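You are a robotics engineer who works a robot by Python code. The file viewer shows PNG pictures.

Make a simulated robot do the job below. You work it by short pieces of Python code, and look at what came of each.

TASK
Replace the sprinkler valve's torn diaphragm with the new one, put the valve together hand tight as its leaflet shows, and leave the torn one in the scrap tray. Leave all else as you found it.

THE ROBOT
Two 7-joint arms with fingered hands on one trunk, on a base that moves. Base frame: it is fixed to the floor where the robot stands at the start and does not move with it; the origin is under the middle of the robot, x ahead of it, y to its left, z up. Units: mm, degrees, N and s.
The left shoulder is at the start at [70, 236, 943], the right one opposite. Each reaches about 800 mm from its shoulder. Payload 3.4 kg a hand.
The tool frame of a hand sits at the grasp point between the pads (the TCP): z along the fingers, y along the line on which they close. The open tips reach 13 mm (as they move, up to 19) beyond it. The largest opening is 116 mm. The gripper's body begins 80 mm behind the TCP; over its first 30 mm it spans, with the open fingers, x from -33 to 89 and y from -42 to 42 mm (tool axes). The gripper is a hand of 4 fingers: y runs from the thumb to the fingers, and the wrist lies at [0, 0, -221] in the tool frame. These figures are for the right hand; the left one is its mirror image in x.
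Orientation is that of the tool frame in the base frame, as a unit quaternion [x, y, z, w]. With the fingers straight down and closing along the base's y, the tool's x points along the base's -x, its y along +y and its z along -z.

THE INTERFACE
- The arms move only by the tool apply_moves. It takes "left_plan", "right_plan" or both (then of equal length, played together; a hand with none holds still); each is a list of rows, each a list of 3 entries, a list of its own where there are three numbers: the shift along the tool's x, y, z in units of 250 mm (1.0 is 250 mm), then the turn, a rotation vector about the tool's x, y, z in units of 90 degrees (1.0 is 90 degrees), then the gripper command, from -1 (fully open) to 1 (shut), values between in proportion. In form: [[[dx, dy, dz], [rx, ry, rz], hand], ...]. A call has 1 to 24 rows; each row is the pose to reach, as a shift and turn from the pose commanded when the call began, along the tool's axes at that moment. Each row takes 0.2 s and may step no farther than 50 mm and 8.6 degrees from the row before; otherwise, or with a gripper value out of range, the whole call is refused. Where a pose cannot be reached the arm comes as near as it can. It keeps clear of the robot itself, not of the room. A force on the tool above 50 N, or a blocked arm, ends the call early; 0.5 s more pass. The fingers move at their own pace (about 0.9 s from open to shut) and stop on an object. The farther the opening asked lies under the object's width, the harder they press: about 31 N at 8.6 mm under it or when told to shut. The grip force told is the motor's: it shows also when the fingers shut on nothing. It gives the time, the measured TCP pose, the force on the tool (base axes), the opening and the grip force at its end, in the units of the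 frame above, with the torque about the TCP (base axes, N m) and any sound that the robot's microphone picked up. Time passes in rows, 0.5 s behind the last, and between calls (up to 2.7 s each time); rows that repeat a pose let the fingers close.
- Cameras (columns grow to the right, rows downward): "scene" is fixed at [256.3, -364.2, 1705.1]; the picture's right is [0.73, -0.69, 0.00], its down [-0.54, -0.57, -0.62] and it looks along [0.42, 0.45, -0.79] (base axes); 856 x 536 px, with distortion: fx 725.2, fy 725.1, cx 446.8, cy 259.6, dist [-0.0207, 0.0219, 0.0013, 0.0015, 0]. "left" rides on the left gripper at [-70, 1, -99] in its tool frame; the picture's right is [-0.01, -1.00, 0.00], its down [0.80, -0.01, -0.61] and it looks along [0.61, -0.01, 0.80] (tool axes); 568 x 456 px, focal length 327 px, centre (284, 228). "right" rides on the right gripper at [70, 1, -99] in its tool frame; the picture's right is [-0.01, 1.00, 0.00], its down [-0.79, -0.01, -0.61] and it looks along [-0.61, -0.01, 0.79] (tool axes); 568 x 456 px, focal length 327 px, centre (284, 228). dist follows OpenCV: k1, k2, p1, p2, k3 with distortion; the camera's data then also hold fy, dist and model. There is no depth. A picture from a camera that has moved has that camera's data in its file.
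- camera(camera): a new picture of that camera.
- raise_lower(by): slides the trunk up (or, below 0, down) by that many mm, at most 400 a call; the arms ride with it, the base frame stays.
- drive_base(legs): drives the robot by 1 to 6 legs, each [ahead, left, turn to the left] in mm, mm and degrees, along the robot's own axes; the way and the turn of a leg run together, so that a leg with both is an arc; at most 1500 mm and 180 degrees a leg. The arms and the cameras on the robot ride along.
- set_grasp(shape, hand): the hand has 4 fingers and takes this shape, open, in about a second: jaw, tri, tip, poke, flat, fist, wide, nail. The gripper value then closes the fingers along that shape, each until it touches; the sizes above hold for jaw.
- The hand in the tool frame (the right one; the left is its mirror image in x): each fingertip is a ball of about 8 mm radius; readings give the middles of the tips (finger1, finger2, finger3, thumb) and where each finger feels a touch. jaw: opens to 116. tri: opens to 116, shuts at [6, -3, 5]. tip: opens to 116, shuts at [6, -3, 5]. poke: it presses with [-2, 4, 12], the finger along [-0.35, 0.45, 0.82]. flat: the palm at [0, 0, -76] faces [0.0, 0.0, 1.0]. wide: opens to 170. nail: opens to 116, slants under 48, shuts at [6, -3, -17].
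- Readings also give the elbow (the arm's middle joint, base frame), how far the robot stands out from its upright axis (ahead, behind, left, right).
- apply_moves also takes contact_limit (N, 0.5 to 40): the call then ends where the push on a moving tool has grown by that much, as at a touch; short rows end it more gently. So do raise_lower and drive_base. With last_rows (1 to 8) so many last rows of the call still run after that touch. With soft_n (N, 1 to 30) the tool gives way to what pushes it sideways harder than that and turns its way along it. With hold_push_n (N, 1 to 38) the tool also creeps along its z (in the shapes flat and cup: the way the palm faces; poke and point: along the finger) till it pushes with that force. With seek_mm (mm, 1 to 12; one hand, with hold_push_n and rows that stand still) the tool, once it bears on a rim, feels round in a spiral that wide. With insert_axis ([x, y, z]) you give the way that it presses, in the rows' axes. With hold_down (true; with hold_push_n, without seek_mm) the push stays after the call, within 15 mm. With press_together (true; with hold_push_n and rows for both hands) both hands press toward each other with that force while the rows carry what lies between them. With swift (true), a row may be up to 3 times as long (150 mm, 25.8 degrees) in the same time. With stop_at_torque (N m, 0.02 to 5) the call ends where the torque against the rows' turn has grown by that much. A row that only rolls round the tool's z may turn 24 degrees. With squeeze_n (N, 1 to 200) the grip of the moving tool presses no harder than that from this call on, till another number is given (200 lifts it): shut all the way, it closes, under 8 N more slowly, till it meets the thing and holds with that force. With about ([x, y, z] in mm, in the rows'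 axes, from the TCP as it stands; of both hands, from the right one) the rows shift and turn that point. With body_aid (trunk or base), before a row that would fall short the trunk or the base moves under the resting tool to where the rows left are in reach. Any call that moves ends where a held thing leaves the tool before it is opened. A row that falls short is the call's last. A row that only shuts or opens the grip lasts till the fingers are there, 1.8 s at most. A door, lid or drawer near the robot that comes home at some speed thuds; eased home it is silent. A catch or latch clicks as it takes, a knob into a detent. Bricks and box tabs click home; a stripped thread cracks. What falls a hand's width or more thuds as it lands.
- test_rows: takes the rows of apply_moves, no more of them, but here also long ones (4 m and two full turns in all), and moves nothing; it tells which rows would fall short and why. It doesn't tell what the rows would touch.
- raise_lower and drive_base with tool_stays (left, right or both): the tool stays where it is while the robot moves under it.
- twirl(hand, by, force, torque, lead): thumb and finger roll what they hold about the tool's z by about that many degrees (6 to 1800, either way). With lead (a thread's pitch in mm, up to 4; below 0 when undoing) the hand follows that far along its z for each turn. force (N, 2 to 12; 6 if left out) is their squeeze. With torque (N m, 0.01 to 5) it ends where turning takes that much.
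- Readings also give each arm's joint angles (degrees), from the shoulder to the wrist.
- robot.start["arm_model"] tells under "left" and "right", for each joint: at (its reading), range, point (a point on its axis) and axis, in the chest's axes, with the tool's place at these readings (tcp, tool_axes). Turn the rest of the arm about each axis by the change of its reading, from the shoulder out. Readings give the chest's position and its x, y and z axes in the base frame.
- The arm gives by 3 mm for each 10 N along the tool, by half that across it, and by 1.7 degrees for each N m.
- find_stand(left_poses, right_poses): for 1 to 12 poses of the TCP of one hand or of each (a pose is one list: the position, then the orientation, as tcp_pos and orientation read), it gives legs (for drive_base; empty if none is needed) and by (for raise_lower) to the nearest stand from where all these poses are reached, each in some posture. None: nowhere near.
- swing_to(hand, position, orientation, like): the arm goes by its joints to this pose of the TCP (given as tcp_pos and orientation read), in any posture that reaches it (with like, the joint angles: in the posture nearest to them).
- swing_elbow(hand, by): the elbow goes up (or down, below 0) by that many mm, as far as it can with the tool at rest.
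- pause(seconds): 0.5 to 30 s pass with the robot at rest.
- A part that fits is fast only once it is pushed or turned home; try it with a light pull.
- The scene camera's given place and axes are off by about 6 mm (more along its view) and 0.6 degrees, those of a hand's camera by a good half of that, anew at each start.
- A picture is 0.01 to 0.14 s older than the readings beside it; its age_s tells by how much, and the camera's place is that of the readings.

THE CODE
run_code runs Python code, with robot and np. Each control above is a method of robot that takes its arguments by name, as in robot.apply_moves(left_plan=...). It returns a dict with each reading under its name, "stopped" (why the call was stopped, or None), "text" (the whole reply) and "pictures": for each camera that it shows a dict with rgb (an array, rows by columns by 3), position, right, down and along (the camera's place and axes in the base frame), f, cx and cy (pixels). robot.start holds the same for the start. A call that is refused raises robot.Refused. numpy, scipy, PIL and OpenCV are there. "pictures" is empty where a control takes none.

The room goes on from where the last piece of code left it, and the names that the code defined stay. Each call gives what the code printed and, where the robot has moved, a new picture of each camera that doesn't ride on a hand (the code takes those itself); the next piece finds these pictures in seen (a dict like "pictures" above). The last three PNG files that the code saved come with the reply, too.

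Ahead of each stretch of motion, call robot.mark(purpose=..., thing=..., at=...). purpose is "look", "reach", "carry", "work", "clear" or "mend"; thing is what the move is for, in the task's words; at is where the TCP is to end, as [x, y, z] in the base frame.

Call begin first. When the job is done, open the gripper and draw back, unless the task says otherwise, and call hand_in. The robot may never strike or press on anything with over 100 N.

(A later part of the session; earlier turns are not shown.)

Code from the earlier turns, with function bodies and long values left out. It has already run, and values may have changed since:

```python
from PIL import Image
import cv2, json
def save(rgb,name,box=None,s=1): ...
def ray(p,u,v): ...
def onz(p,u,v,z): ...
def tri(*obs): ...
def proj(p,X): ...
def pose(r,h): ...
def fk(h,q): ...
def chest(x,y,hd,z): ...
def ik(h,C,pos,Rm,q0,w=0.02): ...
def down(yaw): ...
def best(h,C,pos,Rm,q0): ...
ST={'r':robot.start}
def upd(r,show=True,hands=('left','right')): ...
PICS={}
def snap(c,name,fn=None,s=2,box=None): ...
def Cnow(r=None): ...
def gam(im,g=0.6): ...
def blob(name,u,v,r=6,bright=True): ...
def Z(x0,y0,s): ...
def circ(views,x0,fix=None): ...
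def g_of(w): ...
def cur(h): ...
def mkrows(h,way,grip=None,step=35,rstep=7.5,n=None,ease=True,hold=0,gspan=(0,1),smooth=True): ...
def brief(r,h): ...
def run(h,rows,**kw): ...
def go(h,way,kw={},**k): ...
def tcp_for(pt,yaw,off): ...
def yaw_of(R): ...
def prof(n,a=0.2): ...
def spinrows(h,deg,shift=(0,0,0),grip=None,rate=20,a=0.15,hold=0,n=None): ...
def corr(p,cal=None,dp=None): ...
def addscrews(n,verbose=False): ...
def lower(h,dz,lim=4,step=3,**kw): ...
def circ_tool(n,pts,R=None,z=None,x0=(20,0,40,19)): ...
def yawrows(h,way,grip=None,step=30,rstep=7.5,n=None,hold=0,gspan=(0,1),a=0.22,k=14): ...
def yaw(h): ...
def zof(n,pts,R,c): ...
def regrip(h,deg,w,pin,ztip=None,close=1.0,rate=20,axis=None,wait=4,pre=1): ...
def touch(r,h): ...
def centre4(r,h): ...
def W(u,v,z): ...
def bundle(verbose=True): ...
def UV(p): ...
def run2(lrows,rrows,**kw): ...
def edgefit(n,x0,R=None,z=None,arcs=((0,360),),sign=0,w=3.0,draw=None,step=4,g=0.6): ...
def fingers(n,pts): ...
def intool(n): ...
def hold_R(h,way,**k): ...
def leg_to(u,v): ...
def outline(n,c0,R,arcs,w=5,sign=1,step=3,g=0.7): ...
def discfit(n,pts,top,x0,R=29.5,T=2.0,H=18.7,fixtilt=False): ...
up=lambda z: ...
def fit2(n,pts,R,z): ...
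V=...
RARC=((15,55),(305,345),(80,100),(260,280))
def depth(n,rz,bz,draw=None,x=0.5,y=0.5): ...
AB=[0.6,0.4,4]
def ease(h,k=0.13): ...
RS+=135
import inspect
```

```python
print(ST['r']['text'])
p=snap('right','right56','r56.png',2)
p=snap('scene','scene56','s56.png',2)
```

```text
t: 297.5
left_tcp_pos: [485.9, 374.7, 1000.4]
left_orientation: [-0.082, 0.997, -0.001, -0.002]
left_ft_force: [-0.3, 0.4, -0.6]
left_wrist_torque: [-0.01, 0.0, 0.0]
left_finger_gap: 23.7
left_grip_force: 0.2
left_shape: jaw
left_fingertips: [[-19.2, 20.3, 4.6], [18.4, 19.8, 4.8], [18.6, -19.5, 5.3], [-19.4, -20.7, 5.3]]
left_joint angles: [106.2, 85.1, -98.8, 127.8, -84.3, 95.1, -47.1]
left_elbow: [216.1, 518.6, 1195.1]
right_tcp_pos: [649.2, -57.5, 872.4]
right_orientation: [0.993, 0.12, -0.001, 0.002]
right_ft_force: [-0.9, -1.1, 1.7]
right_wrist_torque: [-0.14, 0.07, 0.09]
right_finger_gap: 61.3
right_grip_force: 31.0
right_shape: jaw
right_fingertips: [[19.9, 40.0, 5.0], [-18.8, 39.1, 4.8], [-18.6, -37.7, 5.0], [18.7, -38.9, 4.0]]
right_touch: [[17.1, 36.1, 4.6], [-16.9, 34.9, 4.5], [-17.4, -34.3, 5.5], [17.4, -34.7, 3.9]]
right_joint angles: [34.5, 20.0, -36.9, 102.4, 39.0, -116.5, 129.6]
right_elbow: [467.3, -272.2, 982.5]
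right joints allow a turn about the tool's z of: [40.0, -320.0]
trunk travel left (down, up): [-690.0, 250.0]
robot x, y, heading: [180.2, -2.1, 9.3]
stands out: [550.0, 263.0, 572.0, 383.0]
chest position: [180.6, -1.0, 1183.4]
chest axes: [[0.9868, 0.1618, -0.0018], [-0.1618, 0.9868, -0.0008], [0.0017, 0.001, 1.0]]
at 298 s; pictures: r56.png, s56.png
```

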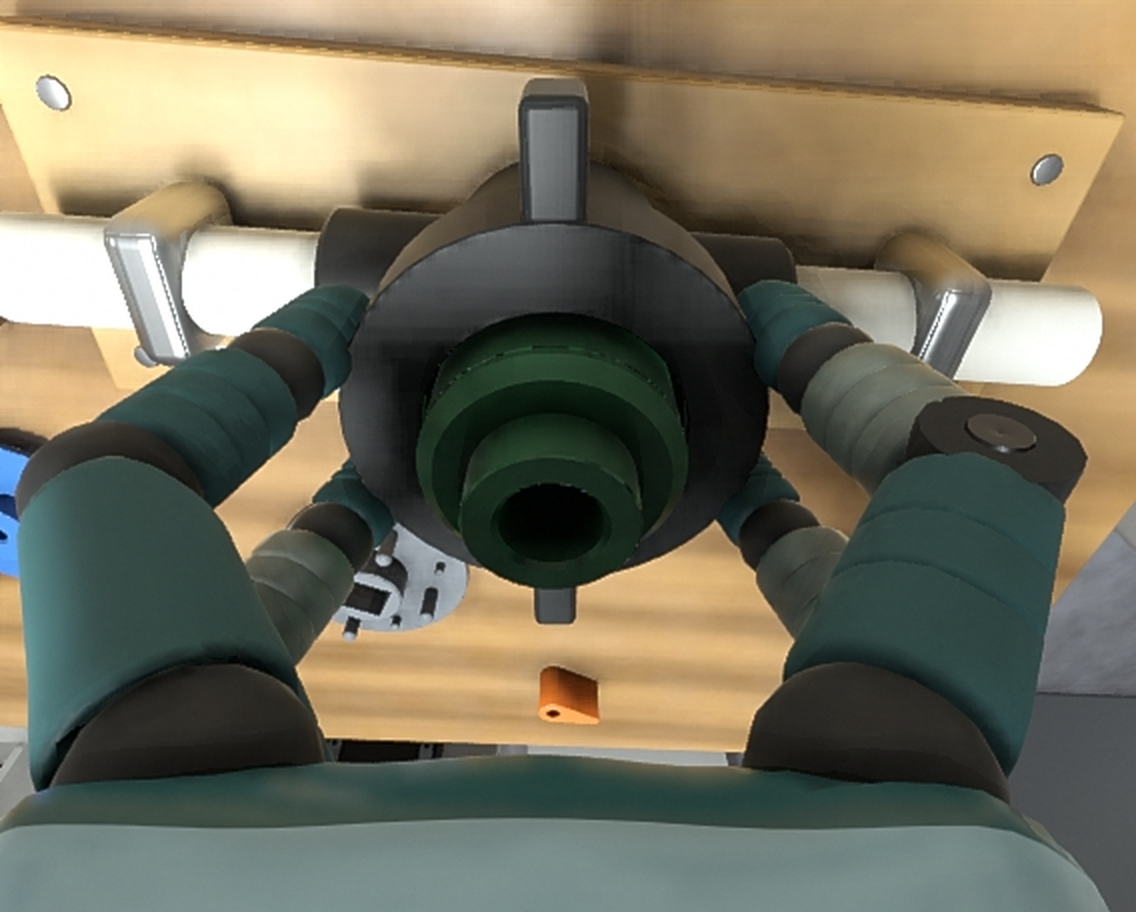

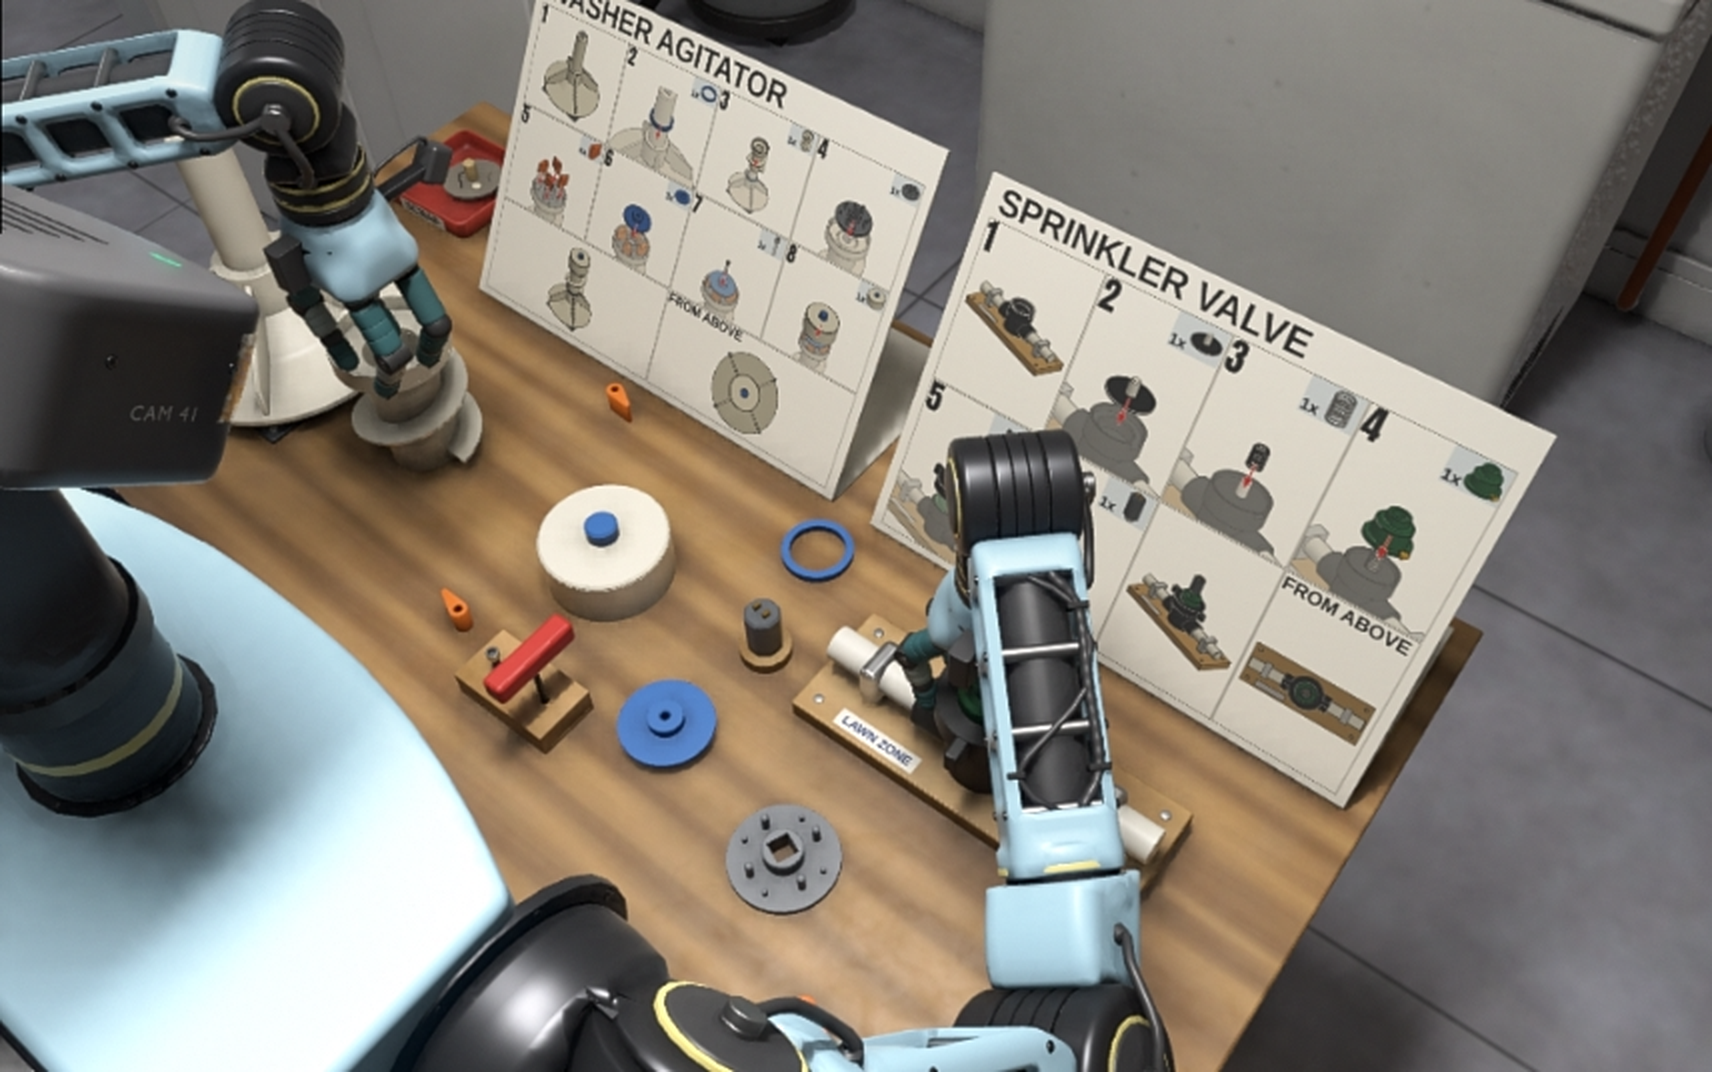

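```python
print(V)
robot.mark(purpose='work',thing='ring nut of the sprinkler valve',at=[float(V[0]),float(V[1]),868.5])
r=regrip('right',-270,116,[0,0,0],axis=V[:2],ztip=868.5,pre=2,wait=5)
print(r['right_elbow'],centre4(r,'right'))
p=snap('right','right57','r57.png',2)
print(depth('right57',-7,-30,draw='d57.png'))
```

```text
[650.6 -56.6]
t=304.9 right p=[653.6 -55.3 867.9] yaw=104.1 tilt=[-0.39 -0.13] F=[4.9, 2.1, 0.2] T=[0.06, 0.05, 0.07] gap=66.7 grip=31.1 stopped=None
   tips [[19.0, 42.7, 10.4], [-19.0, 40.8, 5.3], [-18.1, -35.2, 4.7], [18.9, -36.2, 4.6]] q [68.2, 38.3, -80.2, 101.3, 72.7, -89.5, -123.0]
   > left_mean force: [-0.12, 0.06, -0.16]
   > right_mean force: [2.33, 0.83, -0.02]
   > right_touch: [[16.7, 37.8, 8.8], [-17.1, 36.0, 4.9], [-16.9, -31.6, 5.2], [18.1, -32.4, 3.7]]
   > right joints allow a turn about the tool's z of: [310.0, -50.0]
[526.4, -332.5, 1103.1] [0.0, 2.4499999999999993, 4.0]
(array([ 1.  ,  2.74, -8.78]), array([ 10.86,   2.84, -41.02]), np.float64(32.2))
at 305 s; pictures: scene, r57.png, d57.png
```

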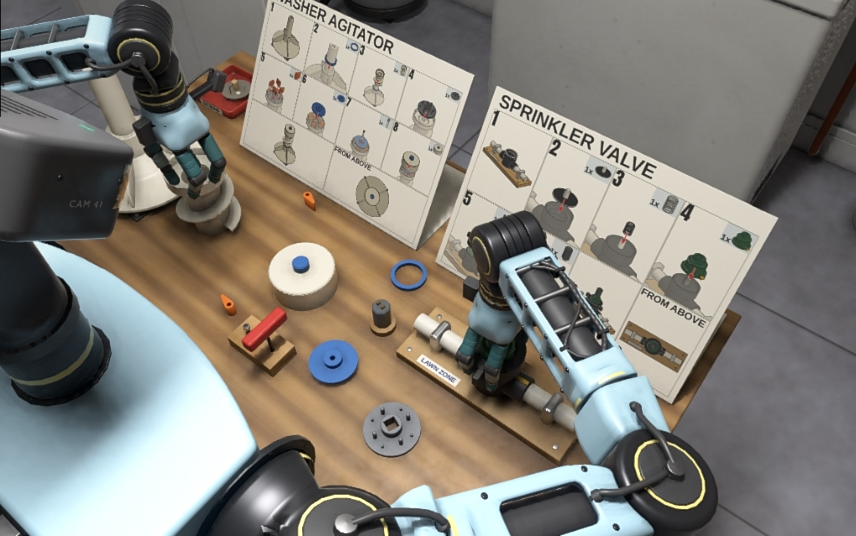

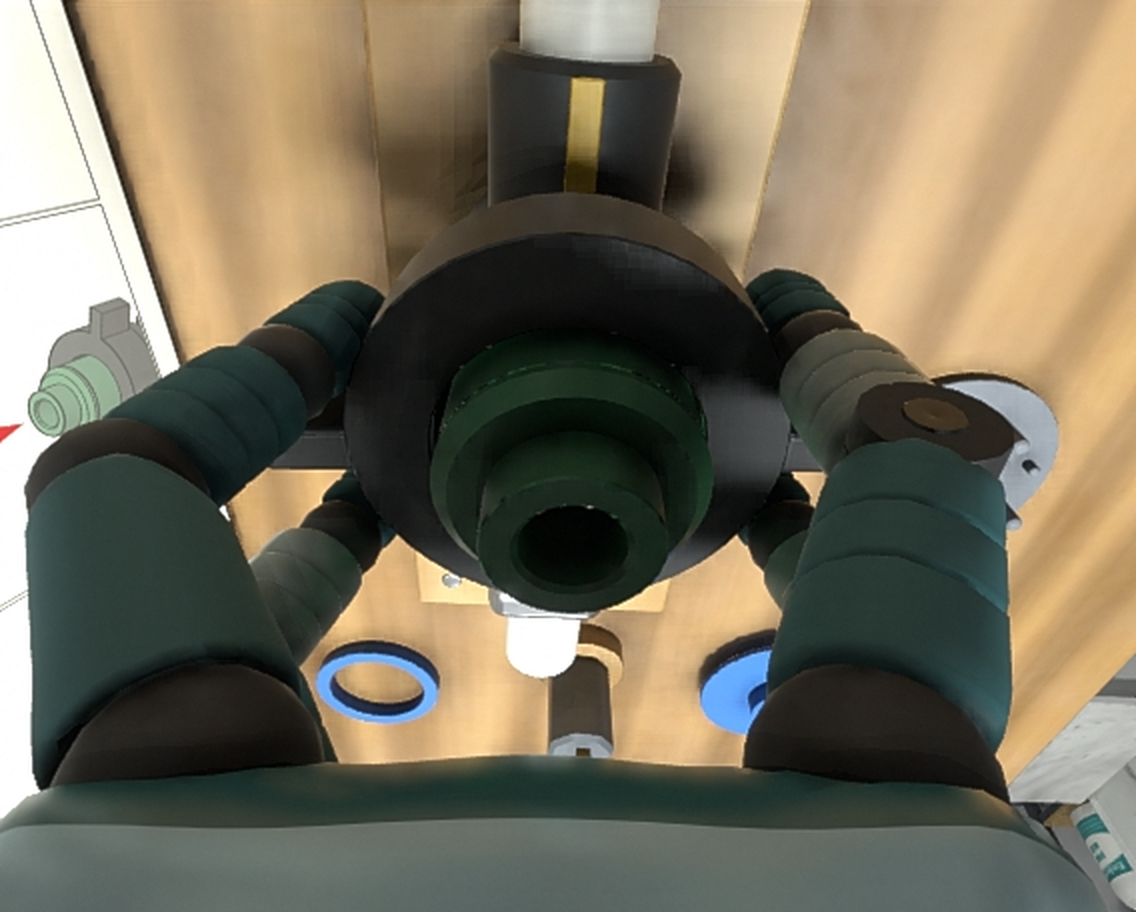

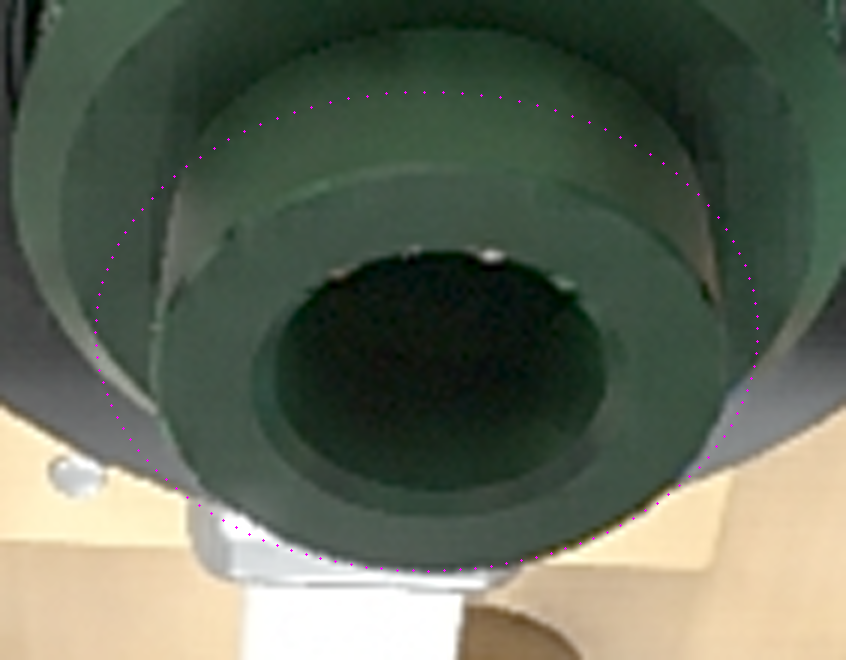

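```python
print(depth('right57',-8.7,-33))
AB=[0.3,2.4,4.]
for i in range(2):
    y0=yaw('right')
    r=run('right',spinrows('right',135,shift=ease('right'),rate=8.3,a=0.1),about=AB,hold_push_n=3,stop_at_torque=0.5)
    RS+=(y0-yaw('right'))%360
    print(RS,r['right_elbow'])
    if r['stopped']: break
p=snap('right','right58','r58.png',2)
```

```text
(array([ 1.03,  2.72, -8.86]), array([ -0.57,   3.5 , -31.82]), np.float64(23.0))
t=309.3 right p=[650.1 -60.6 865.7] yaw=-31.1 tilt=[0.36 0.02] F=[3.4, -3.9, 3.4] T=[0.08, -0.09, 0.07] gap=66.2 grip=31.6 stopped=None
   tips [[19.0, 42.7, 10.4], [-19.0, 40.8, 5.3], [-18.1, -35.2, 4.7], [19.3, -35.9, 3.5]] q [55.6, 36.5, -65.6, 102.8, 63.4, -97.5, 8.9]
   > right_touch: [[16.7, 39.1, 7.6], [-16.7, 37.7, 4.7], [-17.1, -31.2, 5.1], [17.4, -32.5, 4.6]]
   > right joints allow a turn about the tool's z of: [170.0, -180.0]
405.16180392906017 [509.1, -331.4, 1059.0]
t=313.7 right p=[647.8 -52.9 864.4] yaw=-166.0 tilt=[ 0.03 -0.23] F=[0.1, -0.4, 1.3] T=[-0.12, 0.05, 0.07] gap=66.1 grip=30.9 stopped=None
   tips [[19.0, 42.7, 10.4], [-19.8, 41.7, 4.8], [-19.3, -34.9, 4.8], [19.3, -35.9, 3.5]] q [39.6, 25.8, -45.4, 102.0, 47.1, -110.4, 135.2]
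   > right_touch: [[17.0, 38.5, 8.2], [-16.4, 38.1, 5.0], [-17.1, -31.0, 4.4], [16.7, -32.3, 4.1]]
   > right joints allow a turn about the tool's z of: [40.0, -320.0]
540.0503117854491 [477.0, -291.8, 998.8]
at 314 s; pictures: scene, r58.png
```

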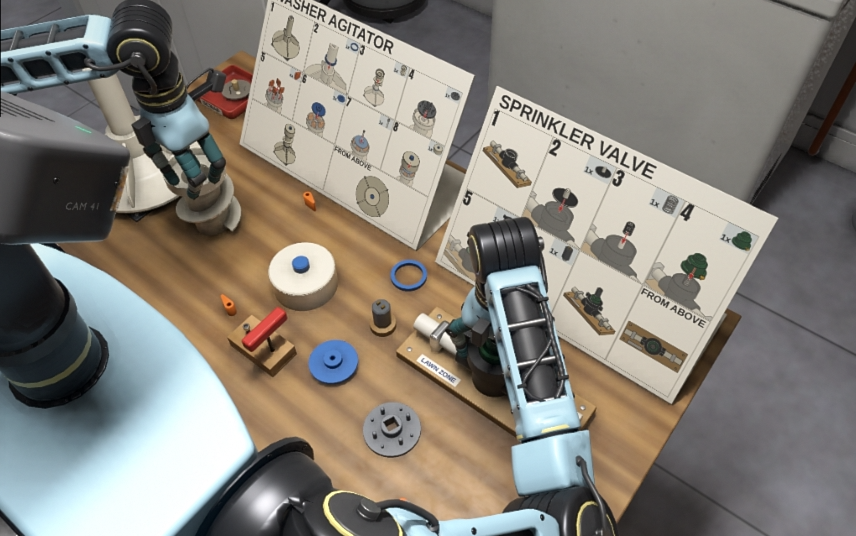

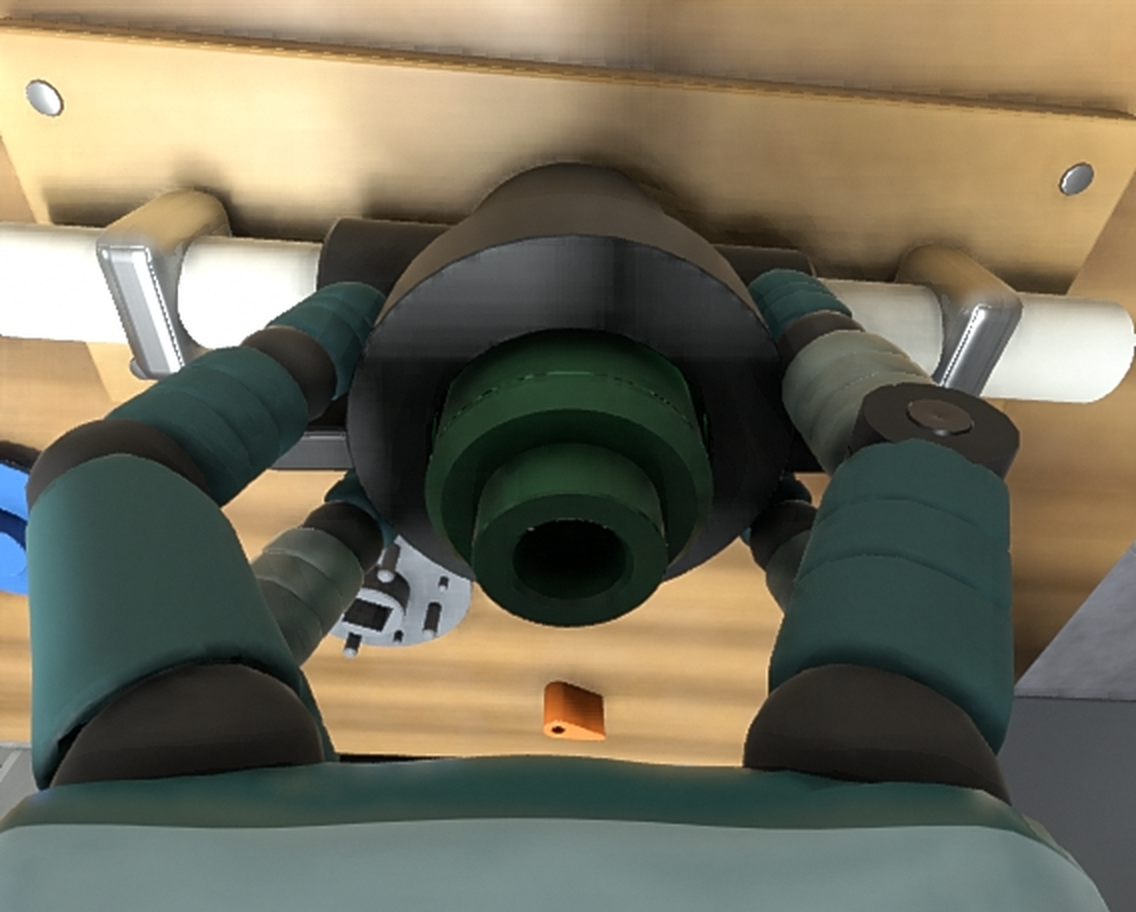

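```python
print(depth('right58',-9,-34.5,x=0.7,y=2.7))
r=regrip('right',-270,116,[0,0,0],axis=[650.0,-56.8],ztip=865.5,pre=2,wait=5)
AB=centre4(r,'right');print(r['right_elbow'],AB)
p=snap('right','right59','r59.png',2)
print(depth('right59',-8,-34,x=0.5,y=AB[1] if AB else 1))
```

```text
(array([ 1.1 ,  3.18, -9.34]), array([ -0.9 ,   3.02, -34.39]), np.float64(25.0))
t=319.7 right p=[650.4 -57.5 865. ] yaw=103.8 tilt=[-0.48 -0.06] F=[0.0, 0.1, 0.9] T=[-0.03, -0.03, -0.02] gap=99.9 grip=0.0 stopped=None
   tips [[19.2, 45.2, 4.6], [-19.7, 66.8, 4.1], [-18.7, -43.7, 4.4], [19.1, -64.8, 4.2]] q [68.0, 38.8, -80.6, 101.4, 72.6, -89.0, -123.2]
   > left_mean force: [0.14, -0.07, 0.32]
   > right_mean force: [-0.6, -0.19, -0.06]
   > right_touch: [-, [-19.0, 54.6, -12.3], -, -]
   > right joints allow a turn about the tool's z of: [310.0, -50.0]
[523.7, -337.2, 1100.2] None
(array([ 2.54,  0.48, -9.09]), array([  1.01,   1.16, -32.47]), np.float64(23.4))
at 320 s; pictures: scene, r59.png
```

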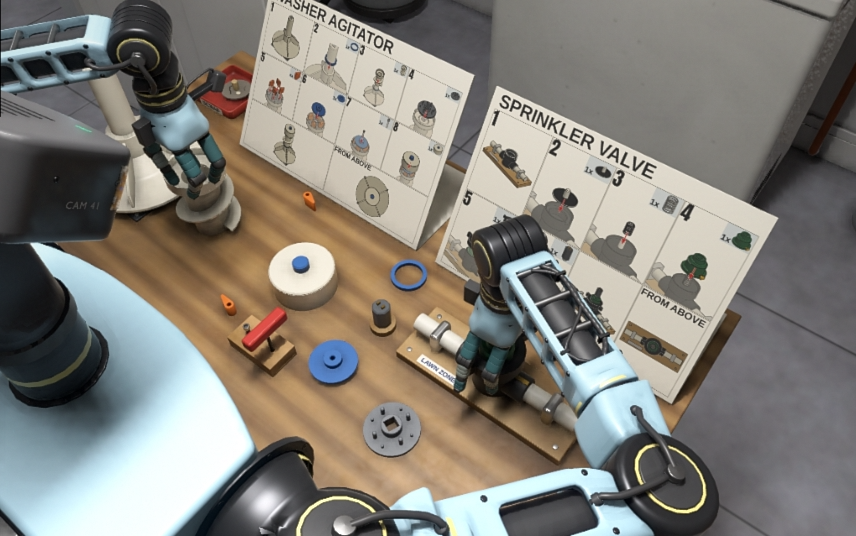

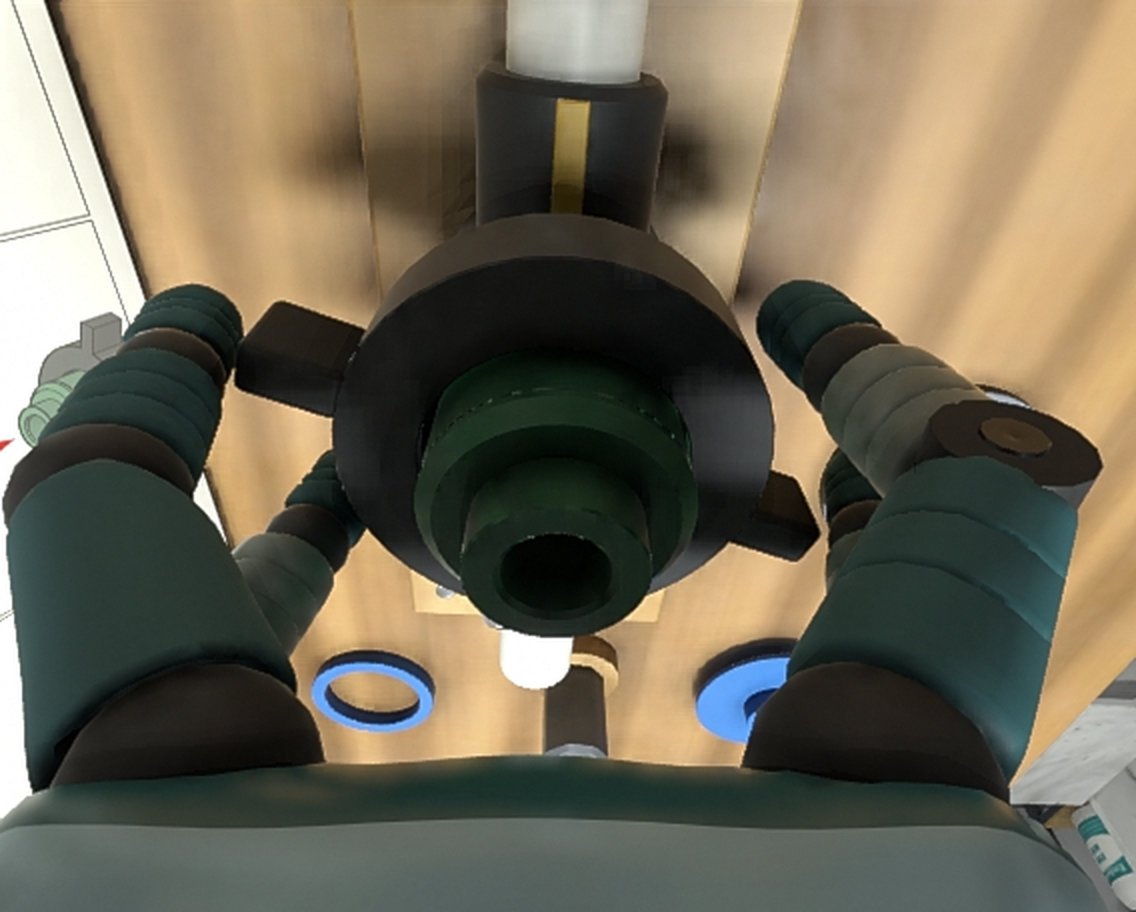

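```python
from scipy.ndimage import map_coordinates
def zscan(n,xy,R,z0,z1,arcs,g=0.6):
    ct=intool(n);im=cv2.GaussianBlur(gam(PICS[n]['rgb'],g).astype(np.float32),(0,0),0.6)
    ang=np.radians(np.concatenate([np.arange(a,b,3) for a,b in arcs]));out=[]
    for z in np.arange(z0,z1,0.1):
        C=lambda r:np.stack([xy[0]+r*np.cos(ang),xy[1]+r*np.sin(ang),np.full(len(ang),z)],1)
        a=proj(ct,C(R-.2))-.5;b=proj(ct,C(R+.2))-.5
        f=lambda P:np.stack([map_coordinates(im[...,c],[P[:,1],P[:,0]],order=1,mode='nearest') for c in range(3)],1)
        out.append((np.linalg.norm(f(a)-f(b),axis=1).mean(),z))
    return round(max(out)[1],2),round(max(out)[0],1)
for n,rz,y in(('right56',-3.2,.5),('right57',-8.8,2.7),('right58',-9.3,3.1),('right59',-9,.5)):
    a=edgefit(n,(1,y,rz,39.1),R=39.1,arcs=RARC,w=5,draw='e_'+n+'.png' if n!='right56' else None)
    bz=zscan(n,a[0][:2],14.3,rz-32,rz-17,((140,220),))
    print(n,a,bz,round(a[0][2]-bz[0],2),PICS[n]['tcp'])
```

```text
right56 (array([ 1.02,  0.35, -3.18, 39.1 ]), 30, 0.07) (np.float64(-27.9), np.float32(76.4)) 24.72 [649.2 -57.5 872.4]
right57 (array([ 1.09,  2.75, -8.96, 39.1 ]), 30, 0.12) (np.float64(-33.2), np.float32(80.0)) 24.24 [653.6 -55.3 867.9]
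right58 (array([  1.44,   3.66, -11.23,  39.1 ]), 28, 0.09) (np.float64(-36.1), np.float32(70.7)) 24.87 [647.8 -52.9 864.4]
right59 (array([ 2.6 ,  0.47, -9.  , 39.1 ]), 22, 0.33) (np.float64(-39.1), np.float32(75.8)) 30.1 [650.4 -57.5 865. ]
at 320 s; pictures: e_right57.png, e_right58.png, e_right59.png
```

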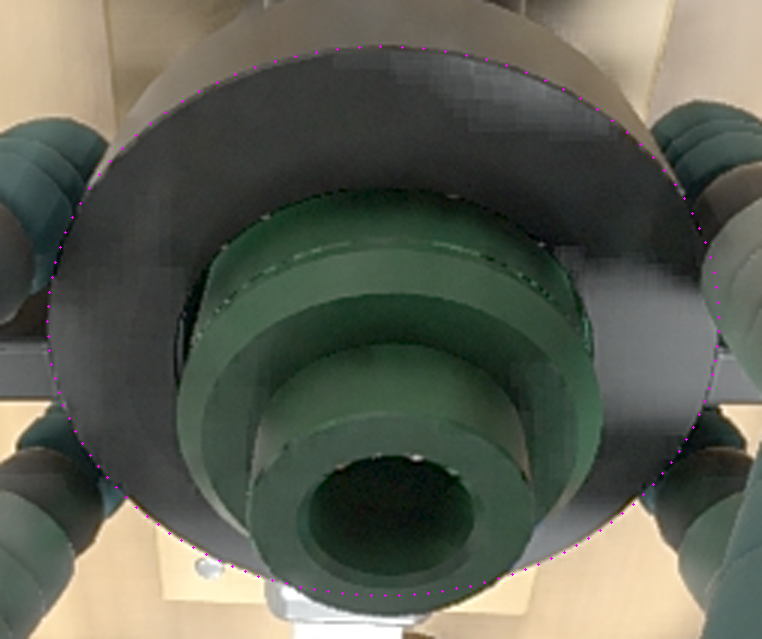

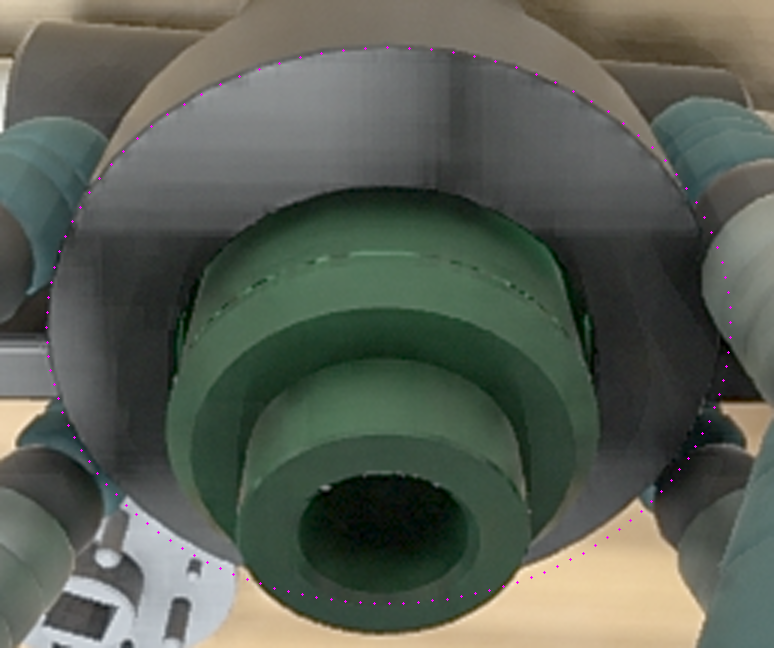

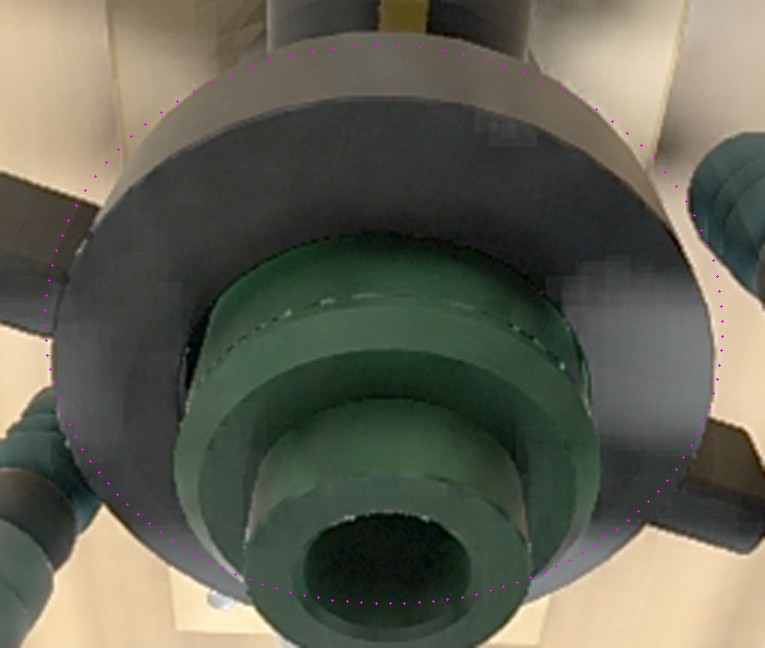

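```python
from scipy.optimize import minimize
def score(n,x,y,z,R,arcs,cache={}):
    if n not in cache: cache[n]=(intool(n),cv2.GaussianBlur(gam(PICS[n]['rgb'],0.6).astype(np.float32),(0,0),0.7))
    ct,im=cache[n]
    ang=np.radians(np.concatenate([np.arange(a,b,3) for a,b in arcs]))
    C=lambda r:np.stack([x+r*np.cos(ang),y+r*np.sin(ang),np.full(len(ang),z)],1)
    a=proj(ct,C(R-.25))-.5;b=proj(ct,C(R+.25))-.5
    f=lambda P:np.stack([map_coordinates(im[...,c],[P[:,1],P[:,0]],order=1,mode='nearest') for c in range(3)],1)
    return np.sqrt(np.linalg.norm(f(a)-f(b),axis=1)).mean()
def gfit(n,R,arcs,xr,yr,zr):
    best=sorted(((score(n,x,y,z,R,arcs),x,y,z) for x in np.arange(*xr,0.7) for y in np.arange(*yr,0.7) for z in np.arange(*zr,0.8)),reverse=True)[:4]
    o=min((minimize(lambda v:-score(n,*v,R,arcs),b[1:],method='Nelder-Mead',options=dict(initial_simplex=np.array(b[1:])+np.r_[np.zeros((1,3)),np.eye(3)*.4])) for b in best),key=lambda o:o.fun)
    return np.round(o.x,2),round(-o.fun,2)
def drawc(n,circs,fn,box=(150,90,420,340),S=4):
    ct=intool(n);I=cv2.resize(gam(PICS[n]['rgb'],0.6)[box[1]:box[3],box[0]:box[2]],None,fx=S,fy=S,interpolation=cv2.INTER_CUBIC)
    a=np.radians(np.arange(0,360,4))
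    for x,y,z,R in circs:
        for u,v in (proj(ct,np.stack([x+R*np.cos(a),y+R*np.sin(a),np.full(len(a),z)],1))-box[:2])*S: cv2.circle(I,(int(u),int(v)),1,(255,0,255),-1)
    Image.fromarray(I).save(fn)
FA=((-50,50),(75,110),(130,150),(210,230),(250,285))
for n,rz,y in(('right56',-3.2,.5),('right57',-8.8,2.7),('right58',-9.3,2.7),('right59',-9,.5)):
    a=gfit(n,39.1,FA,(-5,4),(y-1.5,y+1.6),(rz-4,rz+4))
    bz=zscan(n,a[0][:2],14.3,rz-32,rz-17,((140,220),))
    b=gfit(n,14.3,((0,360),),(a[0][0]-2,a[0][0]+2),(y-1.5,y+1.6),(bz[0]-3,bz[0]+3))
    print(n,a,bz,round(a[0][2]-bz[0],2),b,round(a[0][2]-b[0][2],2),PICS[n]['tcp'])
    drawc(n,[(*a[0],39.1),(*a[0][:2],bz[0],14.3)],'e_'+n+'.png')
```

```text
right56 (array([ 1.2 ,  0.27, -3.38]), np.float64(6.68)) (np.float64(-28.0), np.float32(78.2)) 24.62 (array([ -1.47,   0.05, -25.79]), np.float64(5.97)) 22.41 [649.2 -57.5 872.4]
right57 (array([ 1.09,  2.85, -8.77]), np.float64(6.12)) (np.float64(-33.1), np.float32(84.8)) 24.33 (array([ -0.83,   3.46, -31.61]), np.float64(6.39)) 22.84 [653.6 -55.3 867.9]
right58 (array([ 1.2 ,  3.1 , -9.15]), np.float64(5.5)) (np.float64(-35.9), np.float32(90.4)) 26.75 (array([ -1.24,   3.03, -34.14]), np.float64(6.97)) 24.99 [647.8 -52.9 864.4]
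right59 (array([-1.95,  0.2 , -9.73]), np.float64(6.95)) (np.float64(-35.6), np.float32(70.2)) 25.87 (array([ -2.08,   1.01, -35.52]), np.float64(6.74)) 25.79 [650.4 -57.5 865. ]
at 320 s; pictures: e_right57.png, e_right58.png, e_right59.png
```

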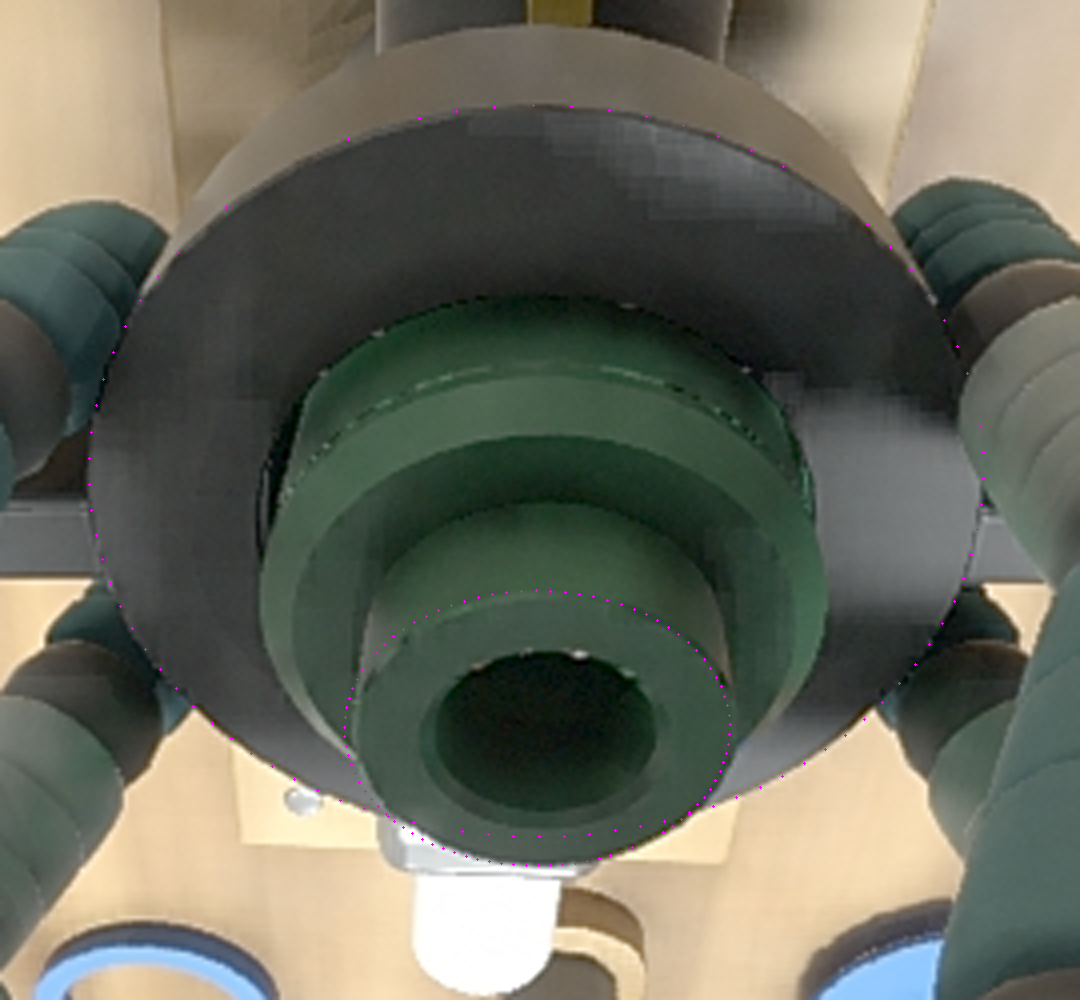

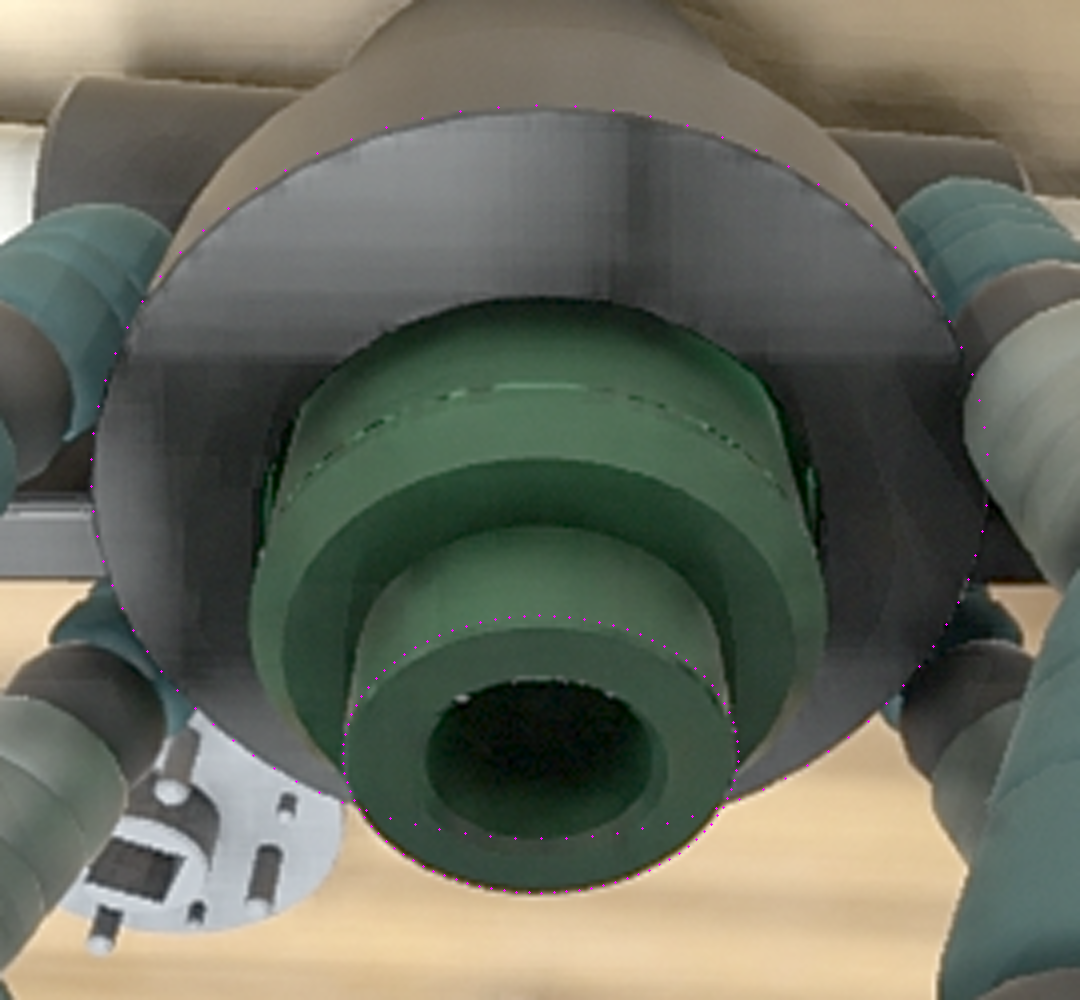

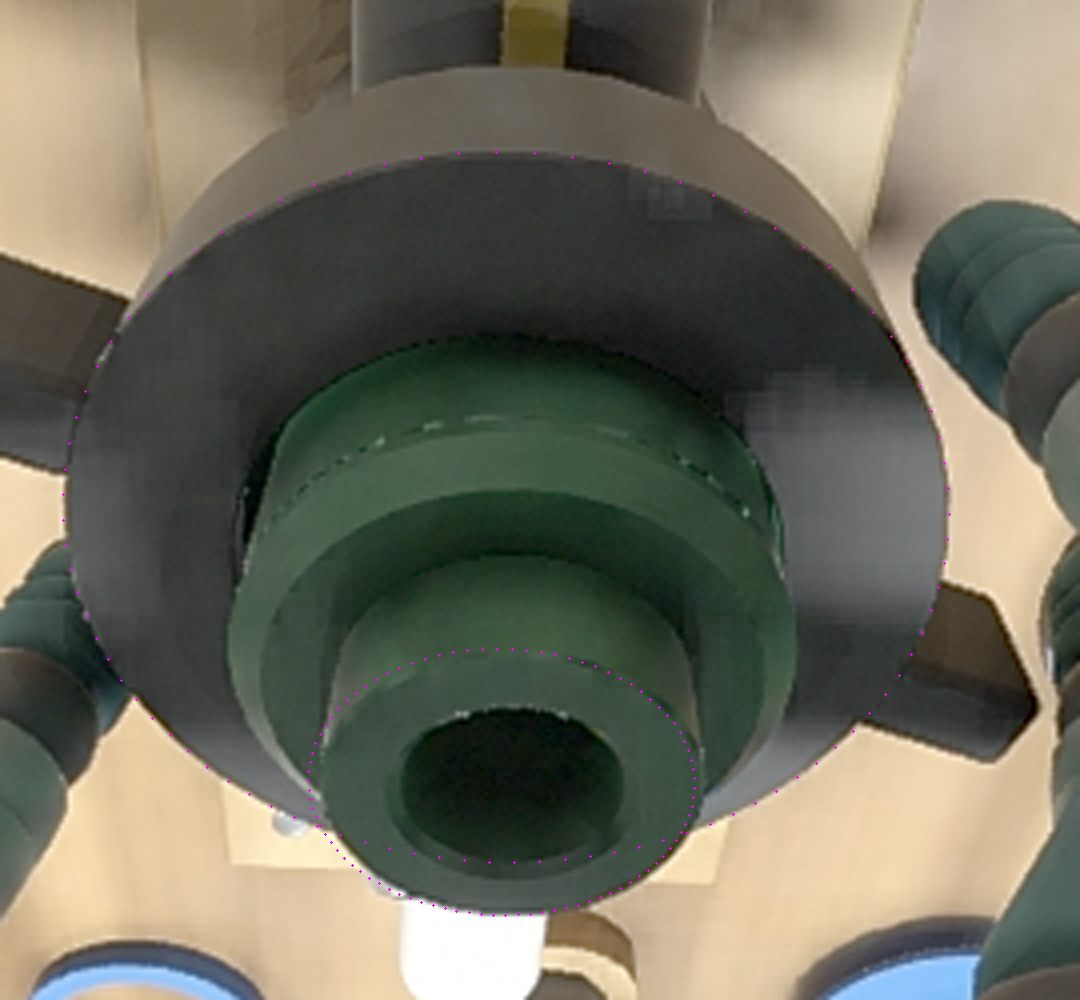

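```python
RS=468
def regrip2(h,deg,w,pin,dxy,dz,lift=9,close=1.0,rate=20,wait=5,pre=3):
    """open, rise a little while rolling deg about pin, come down by the end, shut. dxy: base shift, dz: end height change"""
    p0,R0=cur(h);n=int(np.ceil(abs(deg)/rate/0.85));n=max(n,2);n=min(n,24-pre-wait);g=g_of(w)
    rows=[[(R0.inv().apply([dxy[0]*(i+1)/pre,dxy[1]*(i+1)/pre,lift*max(0,i)/max(1,pre-1)])/250).tolist(),[0,0,0],g] for i in range(pre)]
    for i,t in enumerate(prof(n,0.15)):
        left=abs(deg)*(1-t);k=np.clip(left/25.,0,1)
        rows.append([(R0.inv().apply([dxy[0],dxy[1],lift*k+dz*(1-k)])/250).tolist(),[0,0,deg*t/90],g])
    rows+=[[rows[-1][0],rows[-1][1],close]]*wait
    return run(h,rows,about=list(map(float,pin)),swift=True)
robot.mark(purpose='mend',thing='ring nut of the sprinkler valve',at=[650.5,-56.6,867])
p0,R0=cur('right');sh=R0.apply([-2.5,0.4,0])
r=regrip2('right',18,116,[0,0,0],sh[:2],2.0,lift=2,rate=8,pre=1)
AB=centre4(r,'right');print(AB)
p=snap('right','right60','r60.png',1)
print(gfit('right60',39.1,FA,(-4,4),(-2,2.1),(-11,-4)))
```

```text
t=323.5 right p=[650.6 -56.7 866.6] yaw=85.7 tilt=[-0.25 -0.07] F=[1.5, 0.3, -0.8] T=[0.06, 0.06, -0.1] gap=61.5 grip=31.3 stopped=None
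   tips [[18.5, 40.8, 4.5], [-18.6, 39.5, 5.0], [-19.2, -39.1, 4.6], [19.1, -38.8, 4.4]] q [66.7, 38.4, -78.7, 101.7, 71.8, -90.1, -105.0]
   > left_mean force: [-0.04, 0.07, 0.28]
   > right_mean force: [0.73, -0.38, -0.09]
   > right_touch: [[16.2, 36.1, 3.7], [-17.0, 34.7, 5.2], [-17.5, -35.9, 4.8], [16.7, -35.2, 3.6]]
   > right joints allow a turn about the tool's z of: [290.0, -70.0]
[0.0, -0.07499999999999751, 4.0]
(array([-0.12,  0.21, -7.29]), np.float64(5.91))
at 324 s; pictures: scene, r60.png
```

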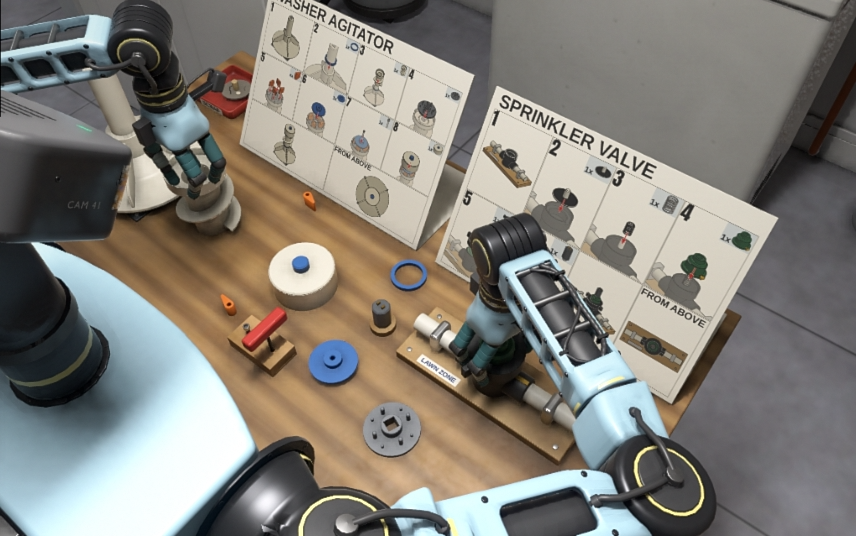

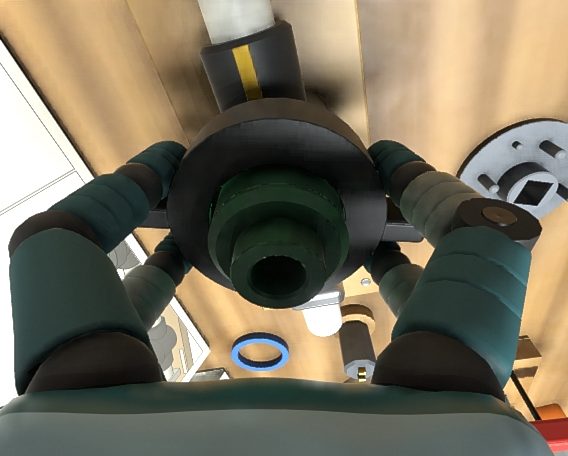

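```python
robot.mark(purpose='work',thing='ring nut of the sprinkler valve',at=[650.5,-56.6,864.])
AB=[0.,0.1,4.]
def screw(tot,k=2,lim=0.5,push=3):
    global RS
    for i in range(k):
        y0=yaw('right')
        r=run('right',spinrows('right',tot/k,shift=ease('right'),rate=8.3,a=0.1),about=AB,hold_push_n=push,stop_at_torque=lim)
        RS+=(y0-yaw('right')+20)%360-20
        print('RS',RS,r['right_elbow'])
        if r['stopped']: return r,False
    return r,True
def ringdepth(n,rz=-8,y=0):
    a=gfit(n,39.1,FA,(-4,4),(y-2,y+2.1),(rz-4,rz+4));bz=zscan(n,a[0][:2],14.3,a[0][2]-34,a[0][2]-20,((140,220),))
    print(n,'ring',a,'depth',round(a[0][2]-bz[0],2));return a[0]
r,ok=screw(250)
snap('right','right61');c=ringdepth('right61')
if ok:
    sh=cur('right')[1].apply([c[0]-0.5,c[1],0])
    r=regrip2('right',-270,116,[0,0,0],sh[:2],0.0,lift=10)
    AB=centre4(r,'right');print(AB)
    snap('right','right62','r62.png',1);c=ringdepth('right62')
```

```text
t=327.3 right p=[651.3 -56.6 866.6] yaw=-39.2 tilt=[-0.11  0.04] F=[0.0, -3.7, 3.2] T=[0.13, -0.21, 0.07] gap=61.5 grip=31.2 stopped=None
   tips [[18.5, 40.8, 4.5], [-18.6, 39.5, 5.0], [-19.2, -39.1, 4.6], [19.1, -38.8, 4.4]] q [55.1, 35.5, -64.9, 101.7, 63.2, -98.0, 16.4]
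   > right_touch: [[16.8, 34.6, 4.8], [-17.2, 35.0, 5.2], [-17.8, -35.3, 5.5], [17.2, -35.3, 3.7]]
   > right joints allow a turn about the tool's z of: [170.0, -190.0]
RS 592.8570431482852 [507.3, -325.0, 1058.2]
t=331.3 right p=[650.6 -56.5 865.3] yaw=-164.0 tilt=[-0.07 -0.36] F=[0.4, -2.1, 2.6] T=[-0.03, 0.0, 0.06] gap=61.5 grip=31.1 stopped=None
   tips [[18.5, 40.8, 4.5], [-18.6, 39.5, 5.0], [-19.2, -39.1, 4.6], [19.1, -38.8, 4.4]] q [40.1, 26.3, -45.9, 101.6, 47.8, -110.0, 133.1]
   > right_touch: [[16.8, 35.9, 5.1], [-16.7, 35.2, 4.9], [-17.1, -35.5, 5.3], [17.1, -34.3, 4.1]]
   > right joints allow a turn about the tool's z of: [40.0, -320.0]
RS 717.7185433753745 [478.7, -296.7, 1005.1]
right61 ring (array([ 0.31,  0.22, -7.84]), np.float64(5.37)) depth 28.4
t=338.7 right p=[650.5 -56.7 864.1] yaw=105.9 tilt=[-0.41  0.02] F=[3.0, 0.8, 0.1] T=[-0.04, 0.19, -0.08] gap=61.5 grip=31.0 stopped=None
   tips [[18.5, 40.8, 4.5], [-19.5, 39.7, 4.9], [-19.7, -39.6, 3.8], [19.4, -38.1, 4.0]] q [68.5, 38.7, -81.2, 101.5, 72.9, -88.5, -125.0]
   > left_mean force: [0.14, -0.32, 0.04]
   > right_mean force: [1.68, 0.95, 0.15]
   > right_touch: [[16.7, 36.4, 5.2], [-17.6, 35.4, 4.5], [-17.4, -34.3, 3.7], [17.1, -34.2, 4.6]]
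   > right joints allow a turn about the tool's z of: [310.0, -50.0]
[0.0, 0.8249999999999993, 4.0]
right62 ring (array([ 0.17,  0.78, -8.35]), np.float64(6.68)) depth 28.2
at 339 s; pictures: scene, r62.png
```

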